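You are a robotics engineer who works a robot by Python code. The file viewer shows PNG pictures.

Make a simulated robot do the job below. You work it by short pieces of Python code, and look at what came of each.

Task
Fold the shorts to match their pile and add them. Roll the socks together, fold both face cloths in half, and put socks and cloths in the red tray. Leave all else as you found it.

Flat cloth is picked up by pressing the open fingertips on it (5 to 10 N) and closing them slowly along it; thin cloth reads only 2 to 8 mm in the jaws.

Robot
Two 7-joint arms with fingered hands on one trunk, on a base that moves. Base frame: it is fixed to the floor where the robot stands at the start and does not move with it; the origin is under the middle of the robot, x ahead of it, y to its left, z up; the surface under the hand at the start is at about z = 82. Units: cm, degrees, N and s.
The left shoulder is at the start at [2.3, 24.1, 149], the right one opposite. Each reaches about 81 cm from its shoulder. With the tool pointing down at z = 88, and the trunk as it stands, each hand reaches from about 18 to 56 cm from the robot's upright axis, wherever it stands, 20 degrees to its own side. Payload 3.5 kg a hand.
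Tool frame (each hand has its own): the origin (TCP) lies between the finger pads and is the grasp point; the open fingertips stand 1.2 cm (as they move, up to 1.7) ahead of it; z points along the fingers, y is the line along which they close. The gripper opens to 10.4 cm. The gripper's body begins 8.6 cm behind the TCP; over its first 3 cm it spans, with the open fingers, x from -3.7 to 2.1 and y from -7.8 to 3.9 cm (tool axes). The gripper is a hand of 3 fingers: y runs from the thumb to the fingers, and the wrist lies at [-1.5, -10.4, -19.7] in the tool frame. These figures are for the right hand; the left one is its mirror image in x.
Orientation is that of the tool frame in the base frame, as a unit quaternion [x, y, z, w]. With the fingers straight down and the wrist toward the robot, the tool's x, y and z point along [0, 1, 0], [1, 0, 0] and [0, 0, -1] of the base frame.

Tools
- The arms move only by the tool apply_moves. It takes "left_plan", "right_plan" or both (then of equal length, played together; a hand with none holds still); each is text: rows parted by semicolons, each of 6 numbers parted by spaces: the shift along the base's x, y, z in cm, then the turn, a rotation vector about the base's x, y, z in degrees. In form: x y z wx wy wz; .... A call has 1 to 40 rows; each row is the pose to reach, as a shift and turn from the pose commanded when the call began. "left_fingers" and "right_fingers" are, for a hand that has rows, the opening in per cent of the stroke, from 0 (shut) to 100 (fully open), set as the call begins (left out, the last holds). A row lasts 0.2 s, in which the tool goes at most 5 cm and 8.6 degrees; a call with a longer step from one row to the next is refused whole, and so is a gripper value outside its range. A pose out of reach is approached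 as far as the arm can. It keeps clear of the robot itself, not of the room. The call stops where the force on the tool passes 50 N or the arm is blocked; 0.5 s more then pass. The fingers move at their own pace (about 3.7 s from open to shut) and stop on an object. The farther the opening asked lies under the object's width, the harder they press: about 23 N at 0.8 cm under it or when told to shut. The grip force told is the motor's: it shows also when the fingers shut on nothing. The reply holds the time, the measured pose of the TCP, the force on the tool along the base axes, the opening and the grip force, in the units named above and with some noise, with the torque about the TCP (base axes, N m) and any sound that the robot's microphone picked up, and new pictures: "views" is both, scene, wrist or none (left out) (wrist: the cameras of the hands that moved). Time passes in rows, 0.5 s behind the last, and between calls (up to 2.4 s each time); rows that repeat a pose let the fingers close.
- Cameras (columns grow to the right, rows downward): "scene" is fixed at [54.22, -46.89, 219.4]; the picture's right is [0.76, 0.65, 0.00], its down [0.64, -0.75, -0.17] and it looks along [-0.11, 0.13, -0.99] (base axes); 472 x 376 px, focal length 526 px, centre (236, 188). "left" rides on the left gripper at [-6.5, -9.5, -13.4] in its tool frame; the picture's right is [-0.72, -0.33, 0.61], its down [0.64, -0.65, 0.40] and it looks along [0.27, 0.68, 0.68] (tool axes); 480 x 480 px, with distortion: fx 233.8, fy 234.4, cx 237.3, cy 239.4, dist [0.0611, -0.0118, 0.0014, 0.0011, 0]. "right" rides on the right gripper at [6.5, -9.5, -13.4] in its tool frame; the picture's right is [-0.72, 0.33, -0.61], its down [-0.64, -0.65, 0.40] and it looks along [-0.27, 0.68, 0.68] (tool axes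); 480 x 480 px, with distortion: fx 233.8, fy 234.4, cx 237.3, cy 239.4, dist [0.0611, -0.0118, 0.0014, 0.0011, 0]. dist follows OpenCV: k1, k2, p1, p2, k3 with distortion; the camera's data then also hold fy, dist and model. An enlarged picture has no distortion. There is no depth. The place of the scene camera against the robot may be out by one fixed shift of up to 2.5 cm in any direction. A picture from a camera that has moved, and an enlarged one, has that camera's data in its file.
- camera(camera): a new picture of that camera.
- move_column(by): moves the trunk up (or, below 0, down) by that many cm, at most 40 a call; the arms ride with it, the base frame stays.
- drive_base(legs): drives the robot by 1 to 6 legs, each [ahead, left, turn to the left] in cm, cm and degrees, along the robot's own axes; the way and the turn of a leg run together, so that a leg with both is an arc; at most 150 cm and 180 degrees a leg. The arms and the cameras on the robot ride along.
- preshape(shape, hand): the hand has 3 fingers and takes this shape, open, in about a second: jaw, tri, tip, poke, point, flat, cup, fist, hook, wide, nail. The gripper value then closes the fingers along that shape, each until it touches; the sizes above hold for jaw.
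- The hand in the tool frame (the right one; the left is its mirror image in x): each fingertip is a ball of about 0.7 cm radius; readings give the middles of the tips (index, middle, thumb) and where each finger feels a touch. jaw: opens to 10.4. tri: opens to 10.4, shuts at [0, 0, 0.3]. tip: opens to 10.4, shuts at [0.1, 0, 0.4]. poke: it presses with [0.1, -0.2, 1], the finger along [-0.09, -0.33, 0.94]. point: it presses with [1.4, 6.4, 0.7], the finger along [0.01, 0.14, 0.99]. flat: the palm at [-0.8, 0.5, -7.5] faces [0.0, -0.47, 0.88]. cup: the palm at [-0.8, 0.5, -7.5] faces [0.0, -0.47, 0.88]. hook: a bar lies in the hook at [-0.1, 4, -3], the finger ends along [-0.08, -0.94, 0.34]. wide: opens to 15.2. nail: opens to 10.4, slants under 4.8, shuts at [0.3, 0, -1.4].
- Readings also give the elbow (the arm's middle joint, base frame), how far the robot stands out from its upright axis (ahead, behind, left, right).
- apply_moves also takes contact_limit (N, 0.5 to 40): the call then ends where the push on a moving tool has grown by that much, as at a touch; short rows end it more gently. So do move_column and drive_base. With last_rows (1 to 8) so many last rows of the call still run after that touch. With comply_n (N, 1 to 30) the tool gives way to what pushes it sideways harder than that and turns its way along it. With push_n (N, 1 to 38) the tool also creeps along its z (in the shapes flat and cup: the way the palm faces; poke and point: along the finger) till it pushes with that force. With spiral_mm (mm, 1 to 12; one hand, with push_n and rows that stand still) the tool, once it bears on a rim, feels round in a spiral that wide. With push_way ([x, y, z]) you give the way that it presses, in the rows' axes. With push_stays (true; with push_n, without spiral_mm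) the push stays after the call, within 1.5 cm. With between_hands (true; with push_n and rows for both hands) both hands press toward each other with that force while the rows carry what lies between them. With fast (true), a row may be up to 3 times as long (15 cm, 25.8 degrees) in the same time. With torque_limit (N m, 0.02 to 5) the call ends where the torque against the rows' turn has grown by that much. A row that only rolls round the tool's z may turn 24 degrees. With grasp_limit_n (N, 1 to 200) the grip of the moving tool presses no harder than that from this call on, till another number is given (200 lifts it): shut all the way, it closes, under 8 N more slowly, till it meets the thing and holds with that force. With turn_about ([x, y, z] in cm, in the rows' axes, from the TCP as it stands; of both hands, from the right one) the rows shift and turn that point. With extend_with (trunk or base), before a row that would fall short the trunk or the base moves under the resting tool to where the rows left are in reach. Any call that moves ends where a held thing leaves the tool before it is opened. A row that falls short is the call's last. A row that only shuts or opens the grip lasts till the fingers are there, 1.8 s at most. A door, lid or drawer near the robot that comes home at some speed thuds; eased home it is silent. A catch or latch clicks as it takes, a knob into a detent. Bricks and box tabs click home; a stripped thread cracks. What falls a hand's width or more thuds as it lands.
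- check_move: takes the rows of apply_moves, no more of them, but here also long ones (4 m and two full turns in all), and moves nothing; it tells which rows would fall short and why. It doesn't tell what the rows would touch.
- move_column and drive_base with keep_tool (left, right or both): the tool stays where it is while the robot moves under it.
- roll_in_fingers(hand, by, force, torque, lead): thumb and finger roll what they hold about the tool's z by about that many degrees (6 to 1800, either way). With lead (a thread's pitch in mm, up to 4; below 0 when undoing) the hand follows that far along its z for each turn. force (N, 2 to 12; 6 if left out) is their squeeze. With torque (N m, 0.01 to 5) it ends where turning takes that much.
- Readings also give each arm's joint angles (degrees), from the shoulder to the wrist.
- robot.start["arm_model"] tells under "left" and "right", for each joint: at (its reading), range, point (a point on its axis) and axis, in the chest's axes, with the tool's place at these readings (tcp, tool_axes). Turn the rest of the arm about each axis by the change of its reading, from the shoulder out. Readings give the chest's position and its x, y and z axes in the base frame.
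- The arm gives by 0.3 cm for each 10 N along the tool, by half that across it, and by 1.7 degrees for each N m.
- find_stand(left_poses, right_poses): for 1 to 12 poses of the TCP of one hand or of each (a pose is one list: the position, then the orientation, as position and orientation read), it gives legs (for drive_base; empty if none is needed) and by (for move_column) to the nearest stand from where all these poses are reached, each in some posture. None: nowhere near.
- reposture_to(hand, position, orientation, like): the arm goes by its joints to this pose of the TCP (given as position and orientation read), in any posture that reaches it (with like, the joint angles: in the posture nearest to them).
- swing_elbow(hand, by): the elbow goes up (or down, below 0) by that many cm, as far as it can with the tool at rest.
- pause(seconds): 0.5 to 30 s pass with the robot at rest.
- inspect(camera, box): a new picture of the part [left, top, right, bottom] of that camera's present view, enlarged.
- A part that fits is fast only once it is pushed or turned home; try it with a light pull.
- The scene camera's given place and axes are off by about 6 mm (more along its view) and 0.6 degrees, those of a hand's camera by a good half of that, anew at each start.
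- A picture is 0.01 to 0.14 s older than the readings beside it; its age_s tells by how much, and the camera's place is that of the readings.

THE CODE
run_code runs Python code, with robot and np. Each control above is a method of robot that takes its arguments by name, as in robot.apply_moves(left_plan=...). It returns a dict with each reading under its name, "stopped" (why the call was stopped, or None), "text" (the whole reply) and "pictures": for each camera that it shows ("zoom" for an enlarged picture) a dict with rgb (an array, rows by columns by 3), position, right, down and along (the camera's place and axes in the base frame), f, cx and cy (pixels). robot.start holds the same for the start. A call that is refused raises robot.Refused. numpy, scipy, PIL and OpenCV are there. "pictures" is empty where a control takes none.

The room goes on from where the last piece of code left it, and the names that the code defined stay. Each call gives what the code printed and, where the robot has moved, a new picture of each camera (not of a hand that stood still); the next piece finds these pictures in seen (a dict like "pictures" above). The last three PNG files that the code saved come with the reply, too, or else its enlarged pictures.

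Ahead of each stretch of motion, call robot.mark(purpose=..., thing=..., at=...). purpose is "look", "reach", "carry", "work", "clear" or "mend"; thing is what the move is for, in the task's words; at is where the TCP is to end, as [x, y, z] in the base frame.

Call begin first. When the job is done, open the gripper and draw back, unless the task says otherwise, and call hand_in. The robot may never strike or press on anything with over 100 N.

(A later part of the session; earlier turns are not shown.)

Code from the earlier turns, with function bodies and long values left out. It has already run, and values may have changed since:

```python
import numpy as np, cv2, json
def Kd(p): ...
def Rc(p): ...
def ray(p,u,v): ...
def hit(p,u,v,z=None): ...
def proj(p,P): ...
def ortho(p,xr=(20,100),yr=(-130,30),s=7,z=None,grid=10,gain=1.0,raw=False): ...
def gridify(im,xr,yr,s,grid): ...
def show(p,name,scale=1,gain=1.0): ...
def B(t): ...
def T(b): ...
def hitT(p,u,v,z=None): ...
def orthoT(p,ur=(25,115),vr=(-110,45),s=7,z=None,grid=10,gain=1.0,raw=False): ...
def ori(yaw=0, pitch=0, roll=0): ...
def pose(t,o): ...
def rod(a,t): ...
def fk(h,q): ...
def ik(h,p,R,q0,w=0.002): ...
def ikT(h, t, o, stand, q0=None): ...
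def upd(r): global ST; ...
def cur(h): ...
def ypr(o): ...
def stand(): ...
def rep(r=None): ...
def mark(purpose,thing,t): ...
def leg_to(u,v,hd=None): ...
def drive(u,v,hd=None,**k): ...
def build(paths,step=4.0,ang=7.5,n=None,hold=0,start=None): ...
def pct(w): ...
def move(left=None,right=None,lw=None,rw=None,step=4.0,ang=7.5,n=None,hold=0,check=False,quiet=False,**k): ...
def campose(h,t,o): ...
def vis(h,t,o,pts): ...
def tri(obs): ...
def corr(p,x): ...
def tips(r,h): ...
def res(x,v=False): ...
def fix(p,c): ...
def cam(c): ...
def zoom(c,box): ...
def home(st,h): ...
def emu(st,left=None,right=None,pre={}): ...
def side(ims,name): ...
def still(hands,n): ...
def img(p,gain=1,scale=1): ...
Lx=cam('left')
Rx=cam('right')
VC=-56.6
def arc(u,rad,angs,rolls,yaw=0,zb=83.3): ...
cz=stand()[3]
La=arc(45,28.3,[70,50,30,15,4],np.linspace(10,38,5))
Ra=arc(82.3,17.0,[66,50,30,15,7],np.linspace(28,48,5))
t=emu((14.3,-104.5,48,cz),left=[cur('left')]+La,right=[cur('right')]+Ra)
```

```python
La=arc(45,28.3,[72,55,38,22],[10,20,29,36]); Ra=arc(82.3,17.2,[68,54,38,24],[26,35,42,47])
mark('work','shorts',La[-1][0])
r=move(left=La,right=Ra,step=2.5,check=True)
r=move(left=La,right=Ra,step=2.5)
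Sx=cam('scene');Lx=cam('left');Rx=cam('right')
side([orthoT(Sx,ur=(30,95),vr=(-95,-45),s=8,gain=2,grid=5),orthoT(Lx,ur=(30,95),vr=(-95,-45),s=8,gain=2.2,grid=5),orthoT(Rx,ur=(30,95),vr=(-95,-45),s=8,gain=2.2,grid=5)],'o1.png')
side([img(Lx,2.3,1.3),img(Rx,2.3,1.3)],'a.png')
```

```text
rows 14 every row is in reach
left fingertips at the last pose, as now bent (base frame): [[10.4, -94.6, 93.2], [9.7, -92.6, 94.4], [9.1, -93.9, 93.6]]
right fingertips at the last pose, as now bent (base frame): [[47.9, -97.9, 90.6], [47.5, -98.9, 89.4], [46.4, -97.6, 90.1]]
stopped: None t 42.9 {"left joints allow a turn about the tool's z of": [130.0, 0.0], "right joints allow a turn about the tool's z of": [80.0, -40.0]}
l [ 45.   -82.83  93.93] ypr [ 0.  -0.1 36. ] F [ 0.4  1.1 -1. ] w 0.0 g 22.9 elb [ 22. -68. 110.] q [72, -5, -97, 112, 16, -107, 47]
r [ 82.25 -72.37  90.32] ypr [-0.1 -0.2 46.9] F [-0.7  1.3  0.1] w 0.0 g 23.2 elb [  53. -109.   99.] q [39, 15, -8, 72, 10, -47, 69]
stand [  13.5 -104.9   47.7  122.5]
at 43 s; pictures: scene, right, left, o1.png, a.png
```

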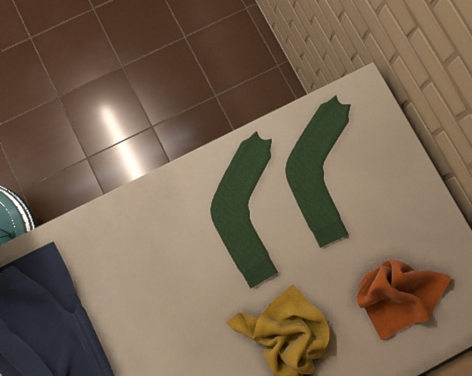

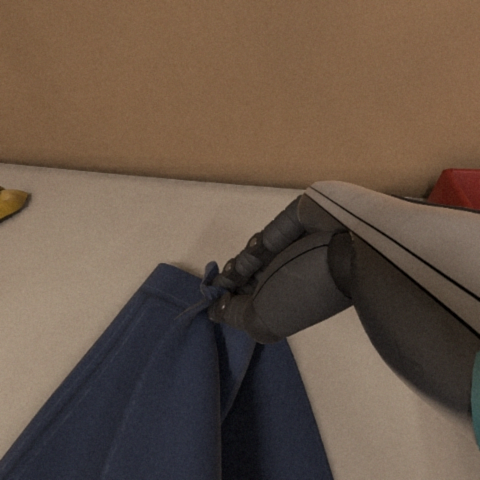

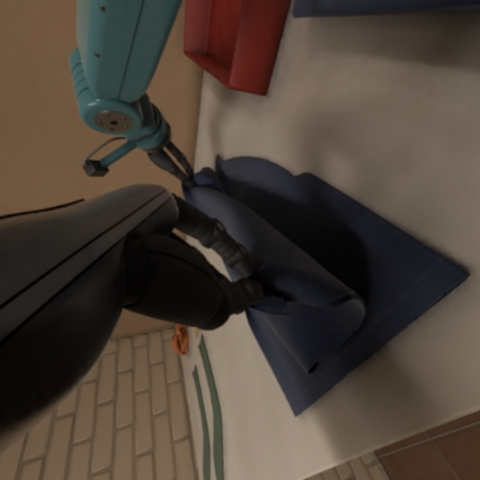

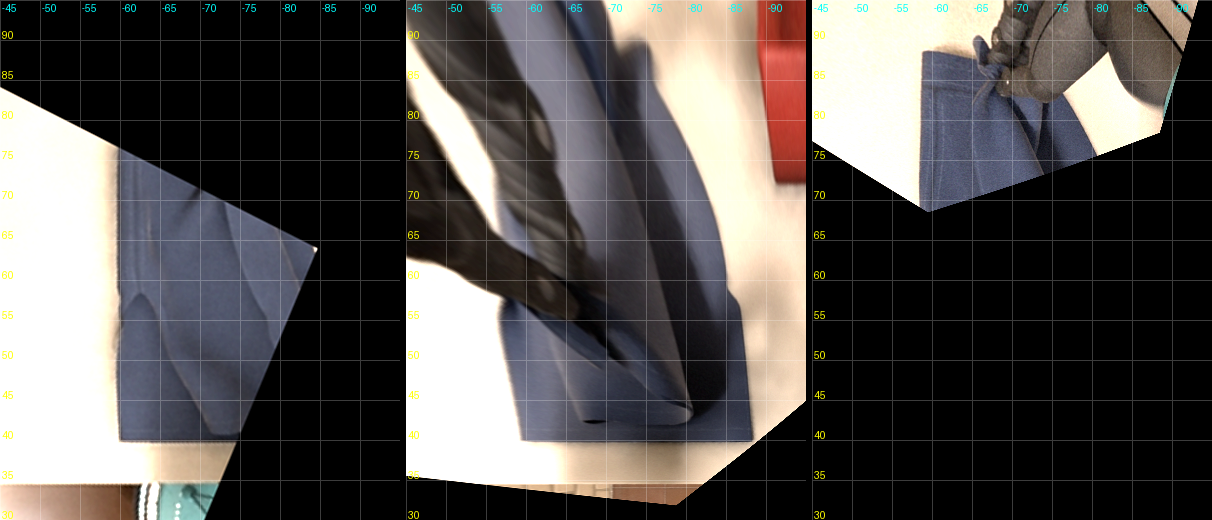

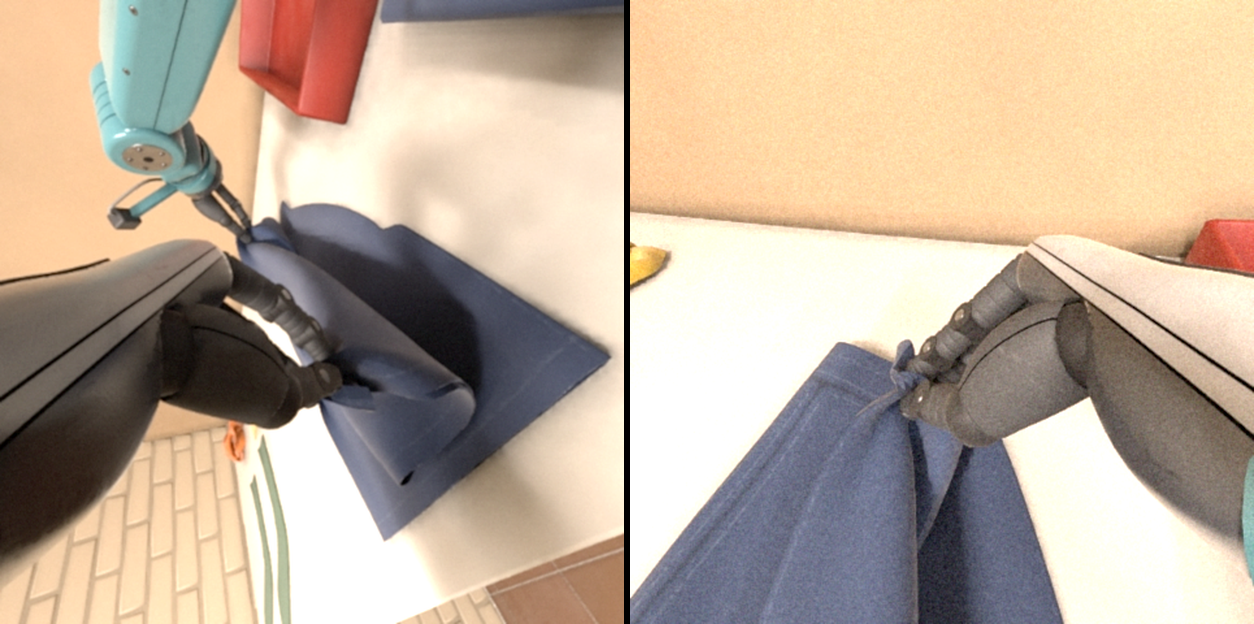

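```python
La=[([45,-76,103.5],ori(0,0,30)),([45,-66,109],ori(0,0,25)),([45,-63.5,107],ori(0,0,25)),([45,-64.5,102],ori(0,0,25))]
Ra=[([82.3,-68,95.5],ori(0,0,42)),([82.3,-62.5,99],ori(0,0,38)),([82.3,-61.5,98.5],ori(0,0,38)),([82.3,-62.5,96],ori(0,0,40))]
mark('mend','shorts',La[-1][0])
r=move(left=La,right=Ra,step=2.5,check=True)
def look3(ur=(30,95),vr=(-95,-45),s=8,g=2.2,z=None):
    global Sx,Lx,Rx
    Sx=cam('scene');Lx=cam('left');Rx=cam('right')
    side([orthoT(p,ur=ur,vr=vr,s=s,gain=gg,grid=5,z=z) for p,gg in((Sx,g*.8),(Lx,g),(Rx,g))],'o1.png')
    side([img(Lx,g,1.3),img(Rx,g,1.3)],'a.png')
if 'every' in r['text']:
    r=move(left=La,right=Ra,step=2.5); look3()
```

```text
rows 13 every row is in reach
left fingertips at the last pose, as now bent (base frame): [[17.5, -77.8, 101.4], [16.7, -75.7, 102.3], [16.2, -77.0, 101.7]]
right fingertips at the last pose, as now bent (base frame): [[51.8, -88.8, 96.2], [51.3, -90.0, 95.1], [50.3, -88.5, 95.8]]
stopped: None t 46.4 {"left joints allow a turn about the tool's z of": [190.0, -50.0], "right joints allow a turn about the tool's z of": [20.0, -40.0]}
l [ 44.97 -64.56 102.02] ypr [-0.1 -0.  25.2] F [ 0.5  0.7 -0.7] w 0.0 g 22.9 elb [ 11. -57. 115.] q [80, 25, -75, 114, 39, -84, 26]
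r [ 82.28 -62.48  95.99] ypr [ 0.1  0.2 39.8] F [-0.5  1.6 -1. ] w 0.0 g 22.9 elb [ 55. -99. 108.] q [63, 6, -18, 47, 3, -50, 74]
stand [  13.5 -104.9   47.7  122.5]
at 48 s; pictures: scene, right, left, o1.png, a.png
```

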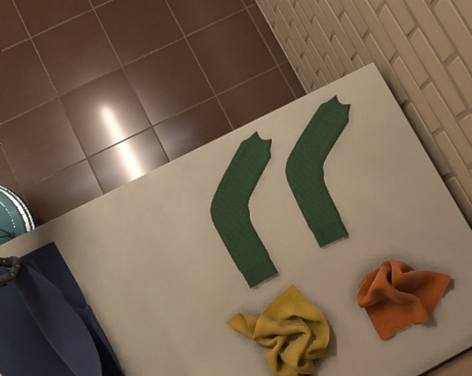

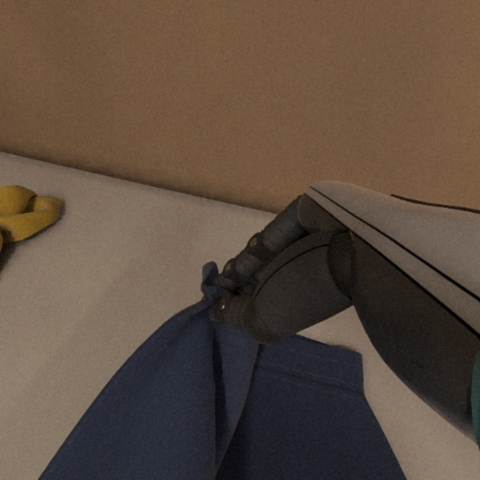

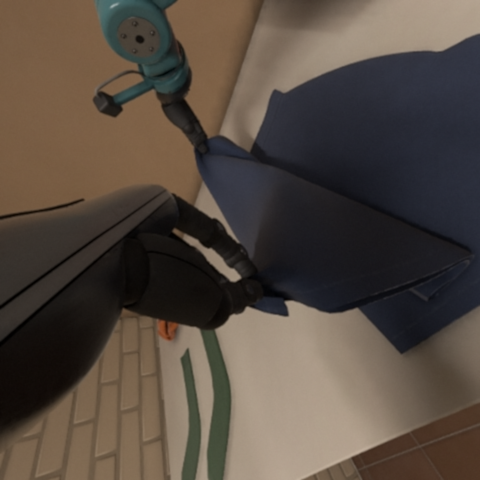

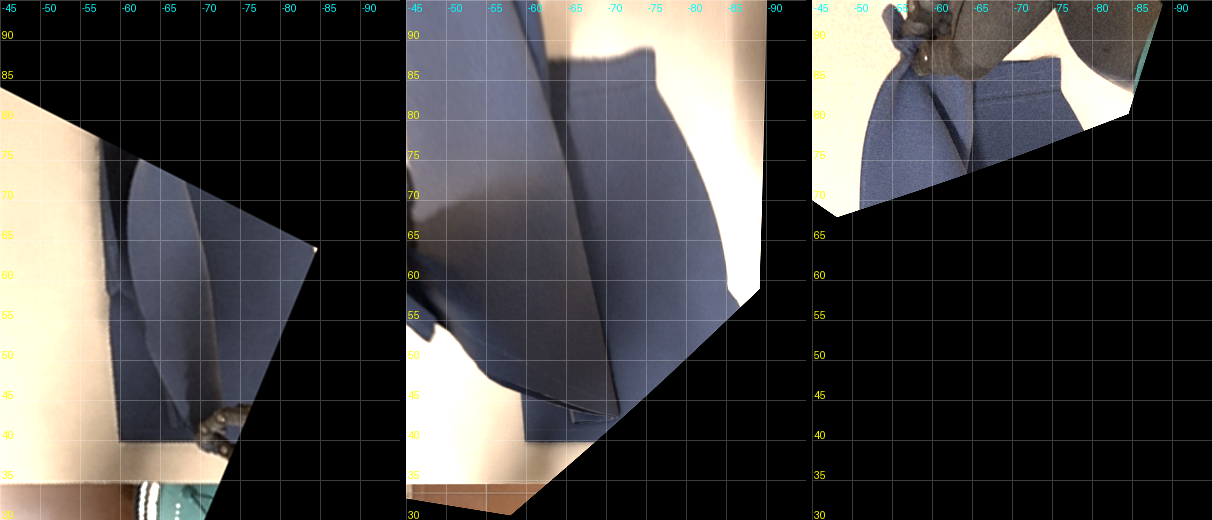

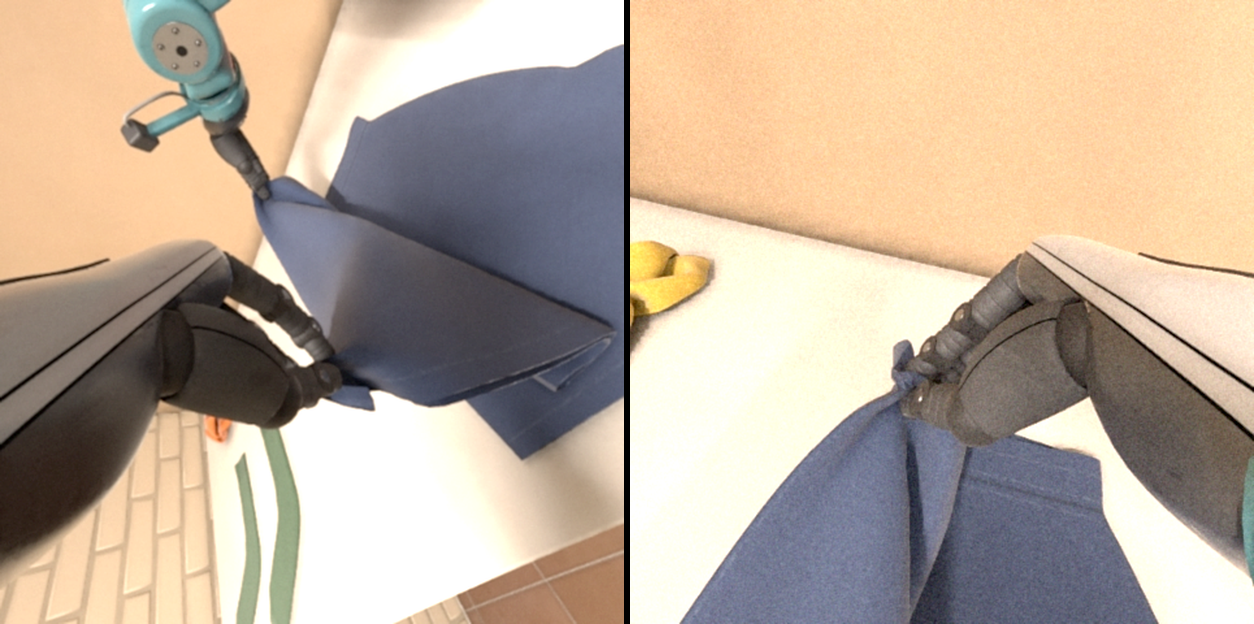

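```python
La=[([44.5,-63,108],ori(0,0,25)),([43.8,-58,109.5],ori(0,0,25)),([43.6,-56,108.5],ori(0,0,25)),([43.6,-57,105.5],ori(0,0,25)),([43.8,-62,101],ori(0,0,28)),([44,-67,97],ori(0,0,32))]
Ra=[([82.3,-60.5,98.8],ori(0,0,40)),([82.2,-58,99.2],ori(0,0,40)),([82.2,-57.5,99],ori(0,0,40)),([82.3,-58.5,98],ori(0,0,40)),([82.5,-61,96],ori(0,0,44)),([82.7,-64,93.5],ori(0,0,48))]
mark('mend','shorts',La[-1][0])
r=move(left=La,right=Ra,step=2.0,check=True)
if 'every' in r['text']:
    r=move(left=La,right=Ra,step=2.0); look3()
```

```text
rows 16 right hand would fall short: row 7, 8 (row 7: the arm is stretched; short by 0.4 cm and 0.0 degrees; another posture of the arm reaches the last pose; with extend_with the robot looks for a place from which the rows are in reach)
left fingertips at the last pose, as now bent (base frame): [[15.7, -79.6, 96.3], [14.9, -77.6, 97.4], [14.4, -78.8, 96.7]]
right fingertips at the last pose, as now bent (base frame): [[51.6, -90.4, 93.8], [51.2, -91.4, 92.6], [50.1, -90.1, 93.3]]
at 48 s; pictures: scene
```

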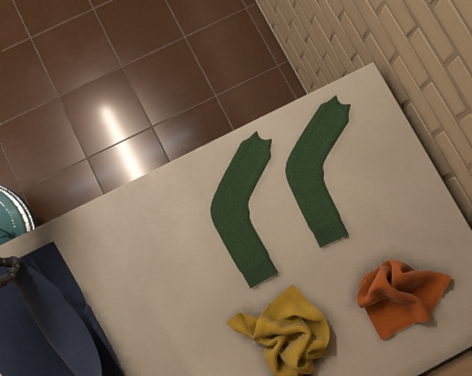

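```python
Ra=[([82.3,-61,98.6],ori(0,0,42)),([82.1,-59.5,99.0],ori(0,0,44)),([82.1,-59,99],ori(0,0,44)),([82.3,-59.7,98],ori(0,0,44)),([82.5,-61.5,96],ori(0,0,46)),([82.7,-64,93.5],ori(0,0,48))]
r=move(left=La,right=Ra,step=2.0,check=True)
if 'every' in r['text']:
    r=move(left=La,right=Ra,step=2.0); look3()
```

```text
rows 16 every row is in reach
left fingertips at the last pose, as now bent (base frame): [[15.7, -79.6, 96.3], [14.9, -77.6, 97.4], [14.4, -78.8, 96.7]]
right fingertips at the last pose, as now bent (base frame): [[51.6, -90.4, 93.8], [51.2, -91.4, 92.6], [50.1, -90.1, 93.3]]
stopped: None t 51.2 {"left joints allow a turn about the tool's z of": [210.0, -50.0], "right joints allow a turn about the tool's z of": [40.0, -30.0]}
l [ 44.01 -67.01  96.96] ypr [ 0.1 -0.  31.5] F [ 0.5  1.3 -0.6] w 0.0 g 22.8 elb [ 12. -59. 111.] q [73, 22, -82, 117, 24, -89, 31]
r [ 82.76 -64.05  93.54] ypr [ 0.1 -0.1 48.3] F [-0.2  1.  -0.9] w 0.0 g 22.7 elb [  55. -102.  104.] q [54, 9, -14, 52, 6, -41, 74]
stand [  13.5 -104.9   47.7  122.4]
at 52 s; pictures: scene, right, left, o1.png, a.png
```

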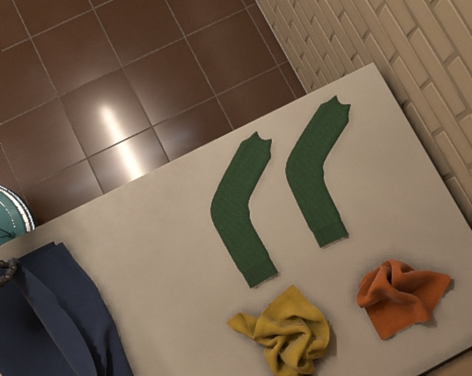

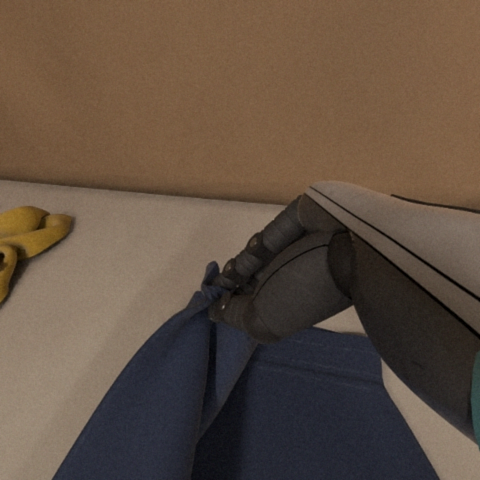

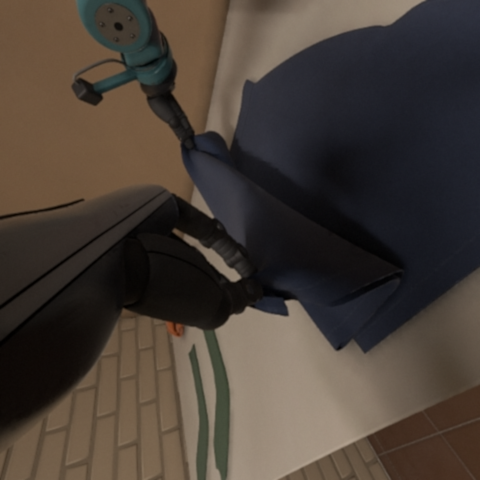

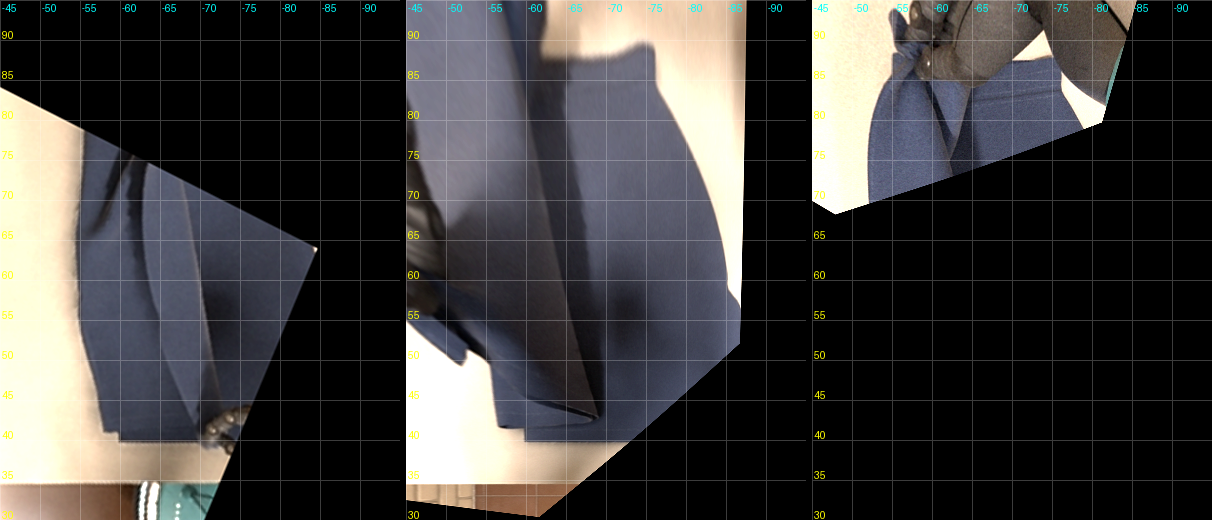

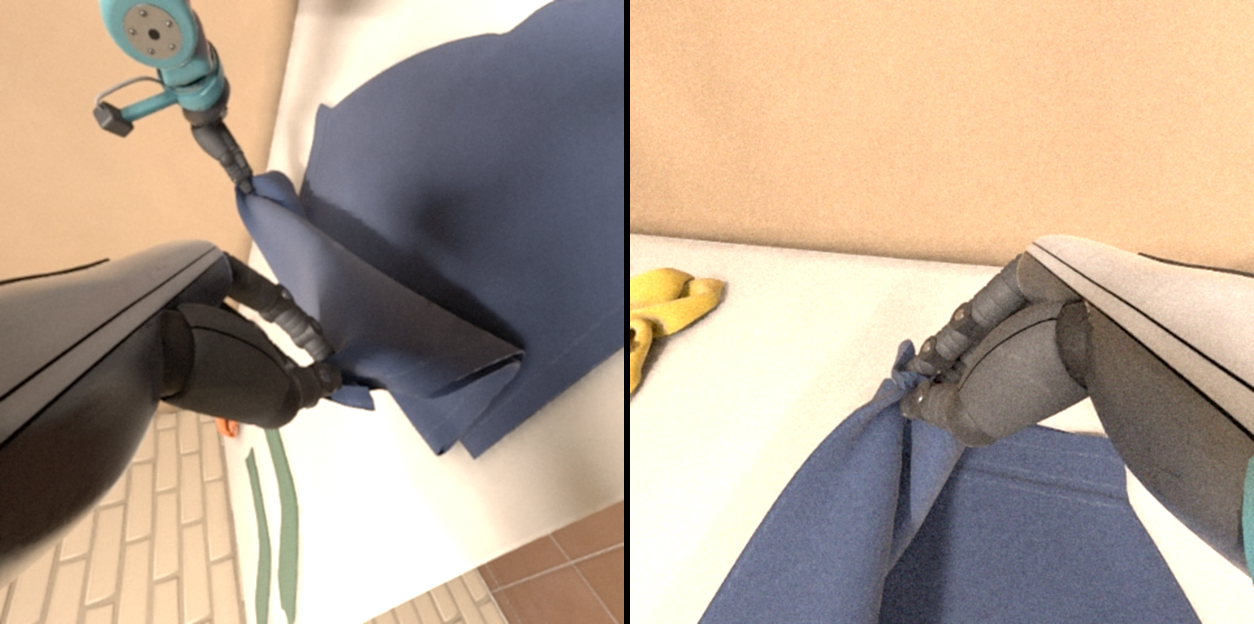

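```python
La=[([44,-74,91.5],ori(0,0,38)),([44,-80.5,87],ori(0,0,44))]
Ra=[([82.8,-67.8,89.5],ori(0,0,52)),([83,-71,86.3],ori(0,0,55))]
mark('work','shorts',La[-1][0])
r=move(left=La,right=Ra,step=2.0,check=True)
if 'every' in r['text']:
    r=move(left=La,right=Ra,step=2.0); look3()
```

```text
rows 9 every row is in reach
left fingertips at the last pose, as now bent (base frame): [[10.5, -92.0, 86.3], [9.6, -90.2, 87.7], [9.2, -91.2, 86.7]]
right fingertips at the last pose, as now bent (base frame): [[49.1, -96.9, 86.6], [48.8, -97.8, 85.2], [47.6, -96.6, 86.1]]
stopped: None t 54.0 {"left joints allow a turn about the tool's z of": [130.0, -50.0], "right joints allow a turn about the tool's z of": [70.0, -50.0]}
l [ 44.08 -80.47  87.03] ypr [ 0.1  0.3 43.9] F [ 2.4  1.7 -0.6] w 0.0 g 22.6 elb [ 19. -69. 104.] q [61, -2, -103, 105, -1, -103, 42]
r [ 83.   -70.95  86.26] ypr [ 0.2  0.4 55. ] F [-1.3  0.9 -0.2] w 0.0 g 23.2 elb [  54. -109.   99.] q [40, 17, -14, 59, 16, -26, 72]
stand [  13.5 -104.9   47.7  122.4]
at 55 s; pictures: scene, right, left, o1.png, a.png
```

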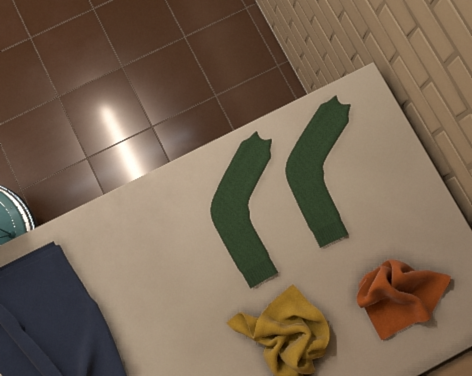

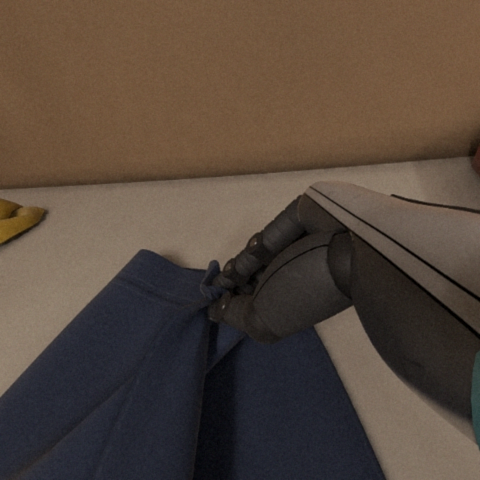

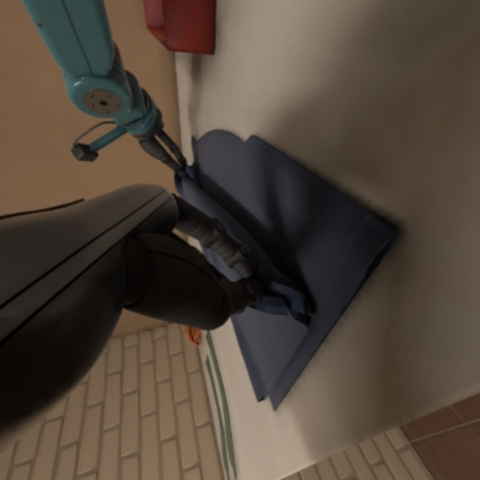

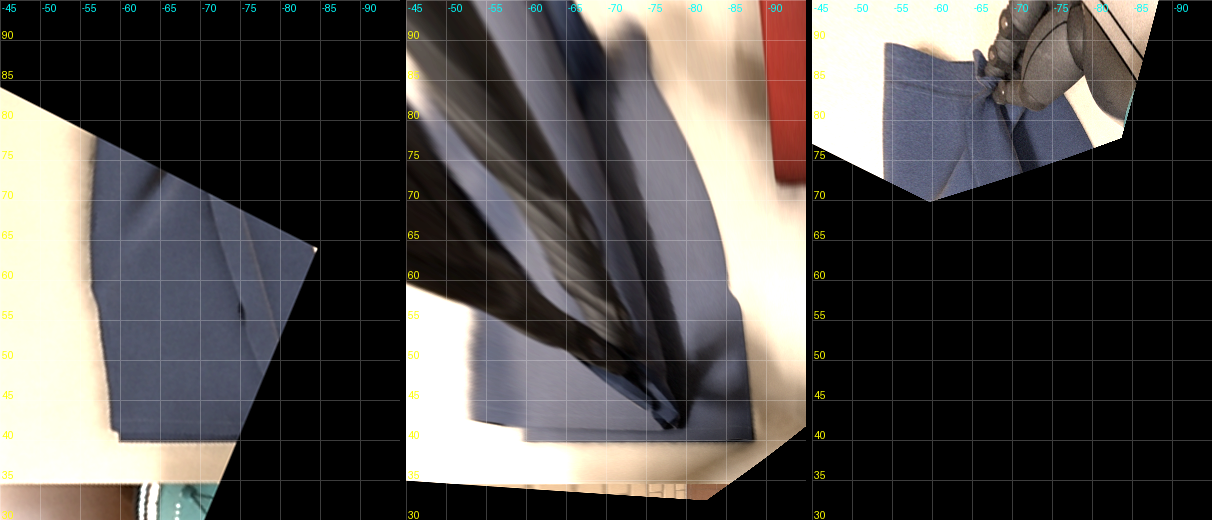

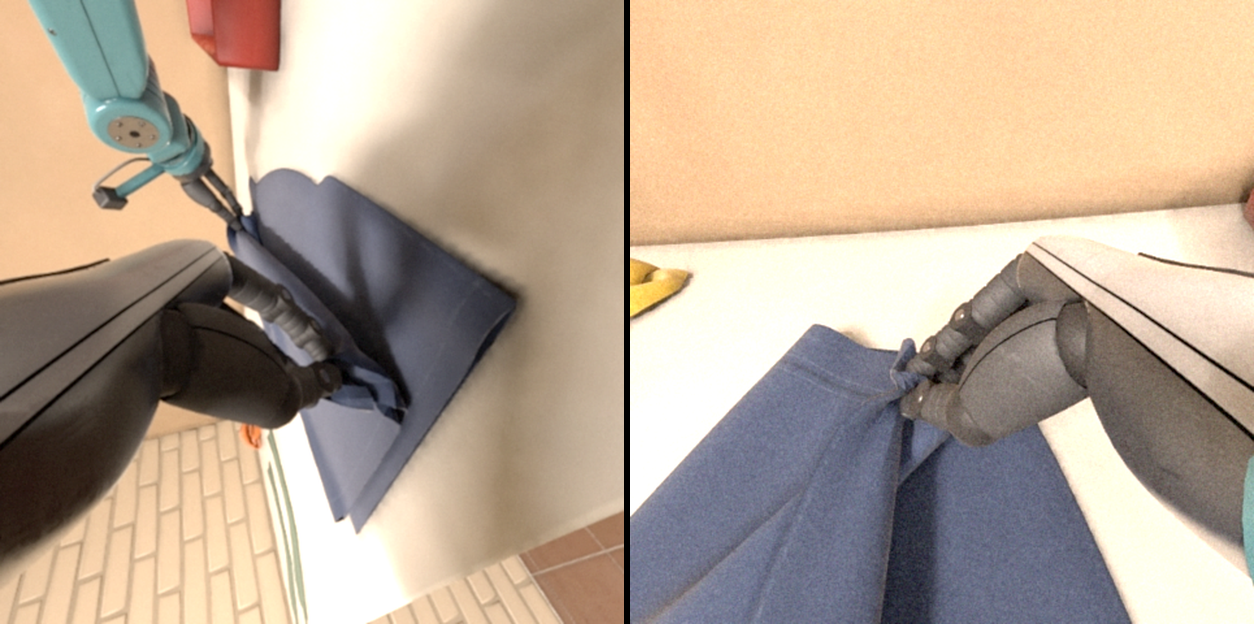

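```python
mark('clear','shorts',[44.4,-82.3,87])
r=move(left=[([44.4,-82.3,87],ori(0,0,44))],right=[([82.8,-72.5,86.5],ori(0,0,55))],step=1.0,quiet=True)
r=move(left=[([44.4,-82.8,87.3],ori(0,0,44))],right=[([82.8,-73,86.8],ori(0,0,55))],lw=4.5,rw=4.5,n=6); look3()
```

```text
stopped: None t 57.5 {"left joints allow a turn about the tool's z of": [120.0, 0.0], "right joints allow a turn about the tool's z of": [80.0, -60.0]}
l [ 44.41 -82.79  87.32] ypr [-0.5 -0.  44.4] F [ 0.2  0.7 -0.6] w 4.39 g 0.0 elb [ 17. -73. 100.] q [48, -4, -94, 103, -14, -104, 28]
r [ 82.79 -72.93  86.79] ypr [ 0.2 -0.2 54.7] F [0.2 0.9 0. ] w 4.52 g 0.0 elb [  54. -111.   99.] q [36, 19, -13, 65, 18, -30, 73]
stand [  13.5 -104.9   47.7  122.4]
at 57 s; pictures: scene, right, left, o1.png, a.png
```

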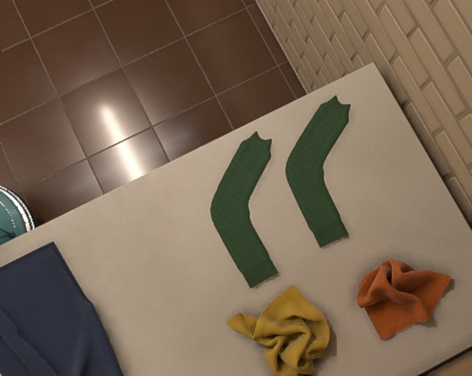

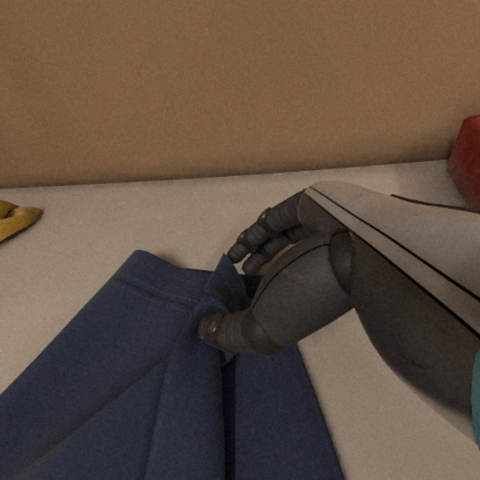

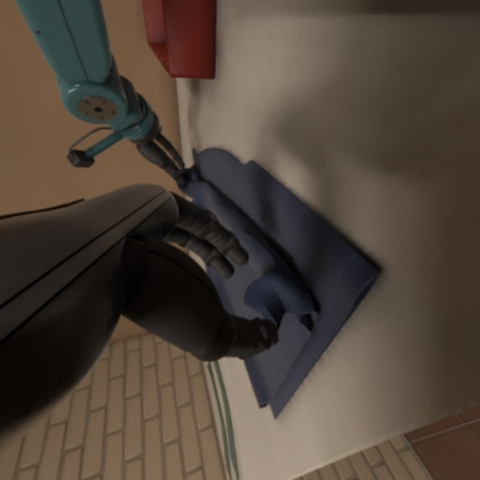

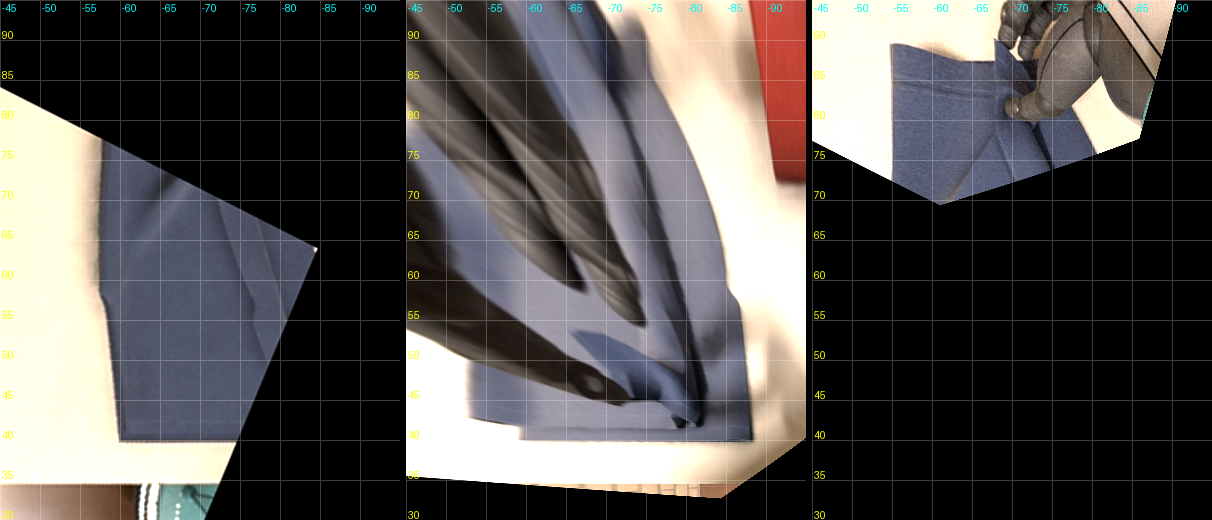

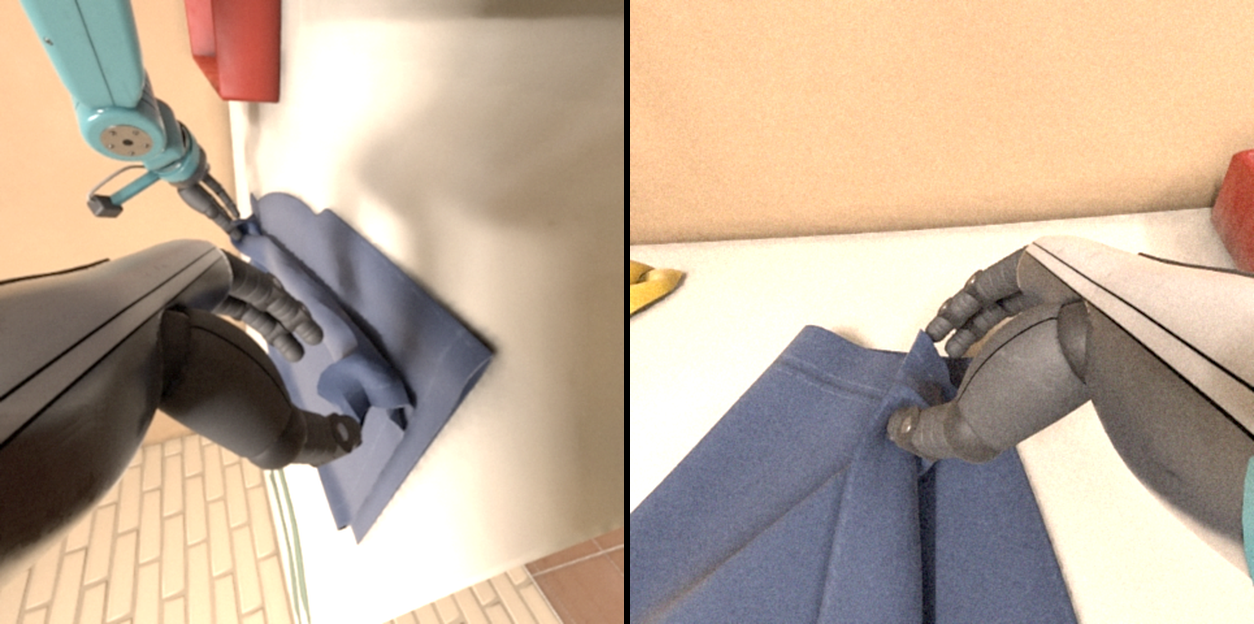

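```python
za=zoom('left',[170,140,400,370]); img(za,2.6,2).save('a.png')
zb=zoom('right',[110,240,350,480]); img(zb,2.8,2).save('b.png')
zc=zoom('scene',[0,230,150,376]); img(zc,2.6,2).save('c.png')
print(T(Lx['position']),T(Rx['position']))
```

```text
[ 34.96795341 -96.71879101  92.43835215] [ 73.4209857  -80.13863773  99.73159677]
at 57 s; pictures: a.png, b.png, c.png
```

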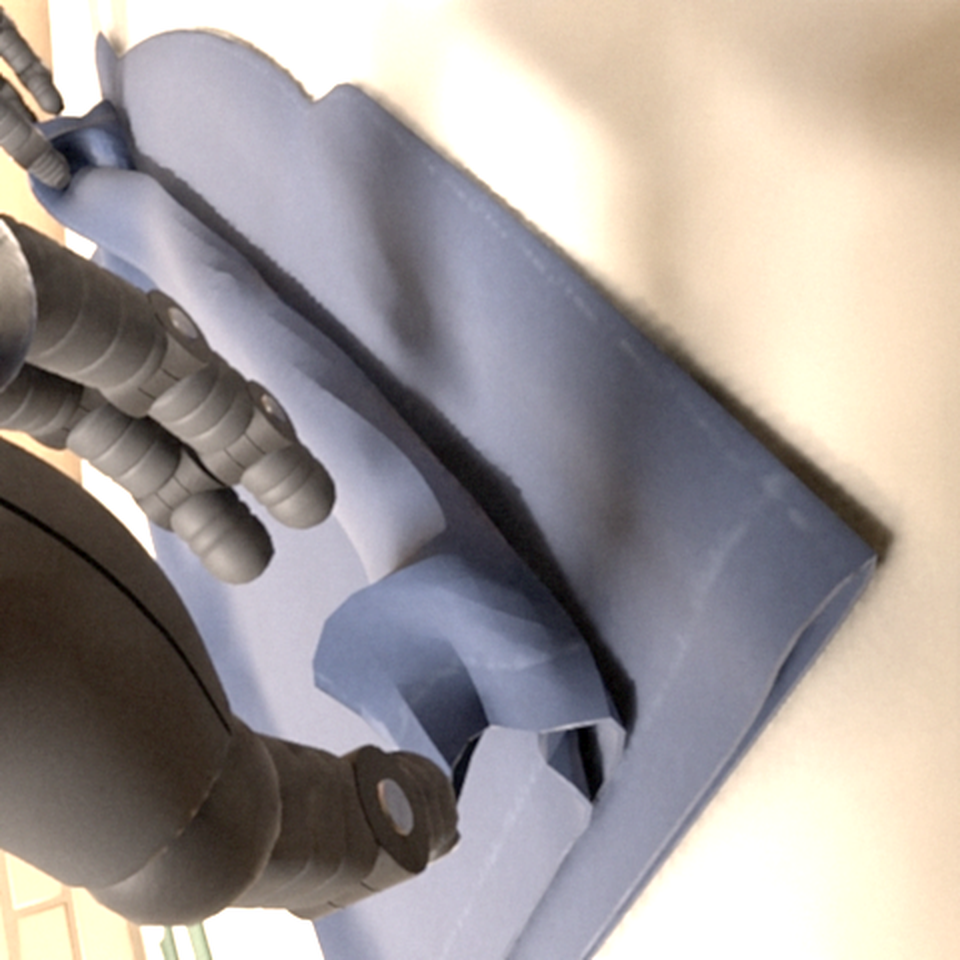

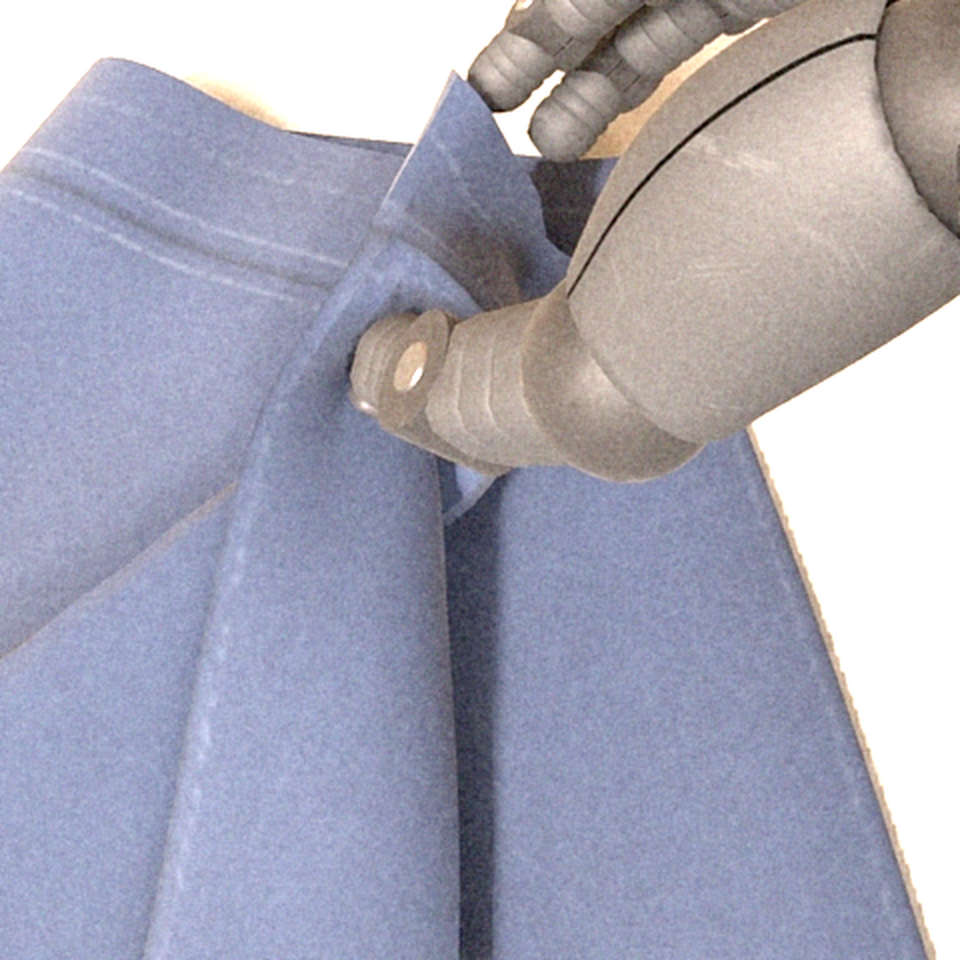

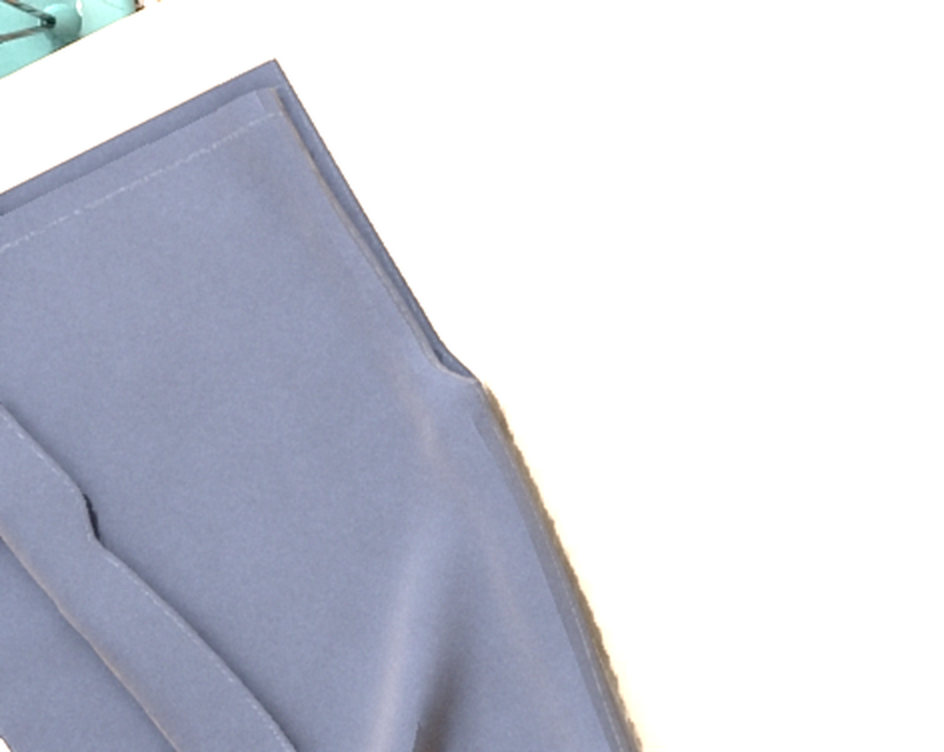

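```python
La=[([45.5,-83,91],ori(2,0,32)),([51.5,-74.5,89],ori(12,0,0))]
Ra=[([81.5,-74,90.5],ori(2,0,42)),([76.5,-67,89],ori(12,0,0))]
mark('mend','shorts',La[-1][0])
r=move(left=La,right=Ra,step=2.5,check=True)
print(emu(stand(),left=La+[([51.5,-74.5,84.3],ori(12)),([51.5,-89,84.3],ori(12))],right=Ra+[([76.5,-67,84.3],ori(12)),([76.5,-82,84.3],ori(12))]))
if 'every' in r['text']:
    r=move(left=La,right=Ra,step=2.5,lw=10.4,rw=10.4); look3(z=83.2)
```

```text
rows 8 every row is in reach
left fingertips at the last pose, as now bent (base frame): [[21.5, -89.7, 88.5], [21.9, -88.1, 88.5], [15.7, -88.0, 88.6]]
right fingertips at the last pose, as now bent (base frame): [[47.7, -91.3, 88.6], [47.5, -93.0, 88.6], [41.7, -90.8, 88.7]]
every row is in reach
stopped: None t 59.7 {"left joints allow a turn about the tool's z of": [100.0, -60.0], "right joints allow a turn about the tool's z of": [10.0, -70.0]}
l [ 51.53 -74.52  88.92] ypr [12.3 -0.2 -0.1] F [-0.1 -0.2 -0.1] w 10.16 g 0.1 elb [ 15. -68. 102.] q [51, 5, -60, 94, 24, -78, 31]
r [ 76.54 -67.06  89.13] ypr [11.8  0.2  0. ] F [-0.5 -0.  -0.2] w 9.7 g 0.1 elb [ 54. -96. 110.] q [69, 1, -36, 35, 1, -71, 59]
stand [  13.5 -104.9   47.7  122.4]
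at 62 s; pictures: scene, right, left, o1.png, a.png
```

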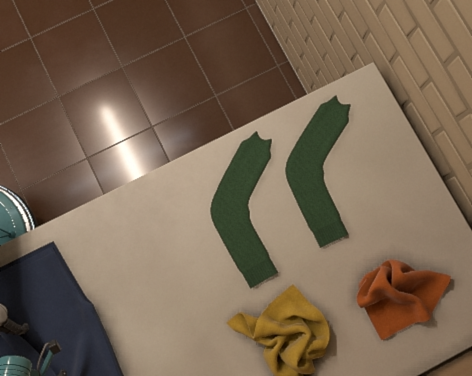

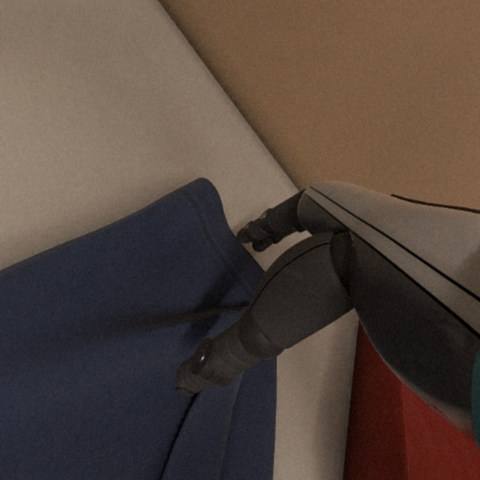

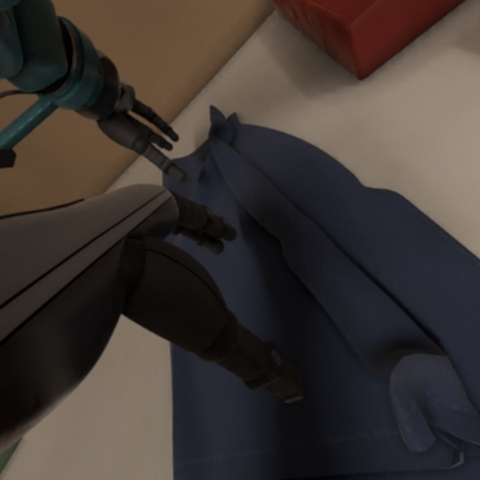

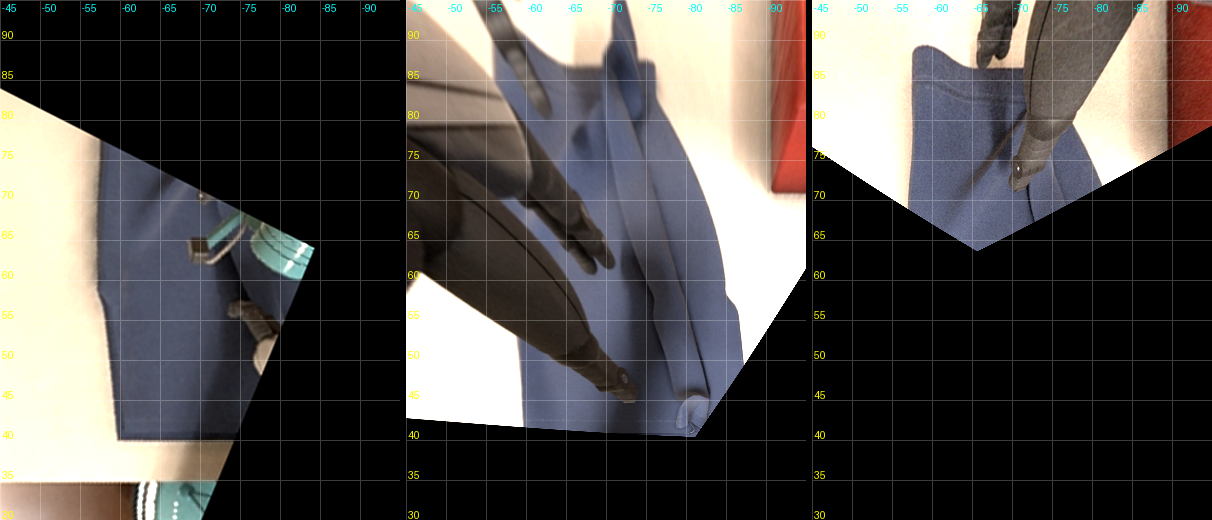

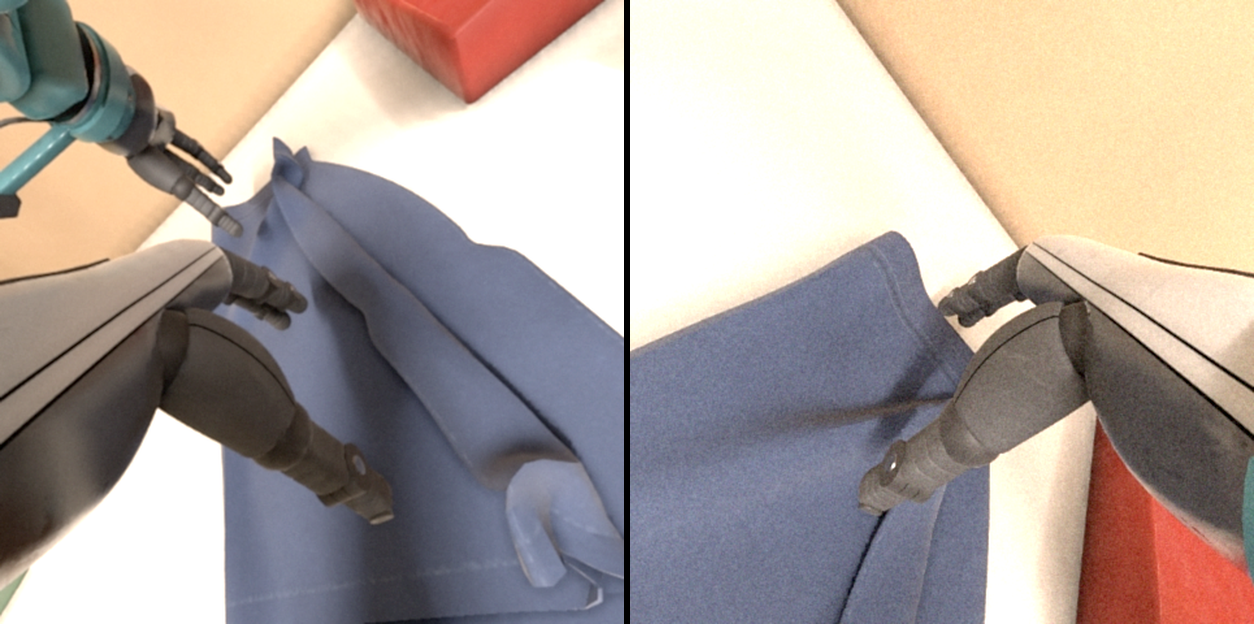

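```python
La=[([51.5,-74.8,84.5],ori(12)),([51.5,-78,84.25],ori(12)),([51.5,-88,84.3],ori(12)),([51.5,-90,87.5],ori(12))]
Ra=[([76.5,-67.6,84.5],ori(12)),([76.5,-71,84.25],ori(12)),([76.5,-81.5,84.3],ori(12)),([76.5,-83,87.5],ori(12))]
mark('mend','shorts',La[-1][0])
r=move(left=La,right=Ra,step=1.4,check=True)
if 'every' in r['text']:
    r=move(left=La,right=Ra,step=1.4); look3(z=83.0)
```

```text
rows 16 every row is in reach
left fingertips at the last pose, as now bent (base frame): [[18.4, -104.6, 87.2], [18.7, -102.9, 87.1], [6.9, -101.8, 87.3]]
right fingertips at the last pose, as now bent (base frame): [[43.9, -106.5, 87.0], [44.1, -108.2, 87.0], [32.6, -105.0, 87.3]]
stopped: None t 67.4 {"left joints allow a turn about the tool's z of": [110.0, -40.0], "right joints allow a turn about the tool's z of": [80.0, -120.0]}
l [ 51.45 -89.99  87.52] ypr [11.8 -0.2 -0. ] F [ 0.2  0.2 -0.2] w 10.16 g 0.0 elb [ 21. -71. 104.] q [59, -7, -86, 94, 21, -81, 61]
r [ 76.51 -83.05  87.41] ypr [11.8  0.2  0.1] F [ 0.1  0.5 -0.5] w 9.7 g 0.1 elb [  57. -113.  101.] q [42, 29, -31, 88, 9, -87, 59]
stand [  13.5 -104.9   47.7  122.4]
at 70 s; pictures: scene, right, left, o1.png, a.png
```

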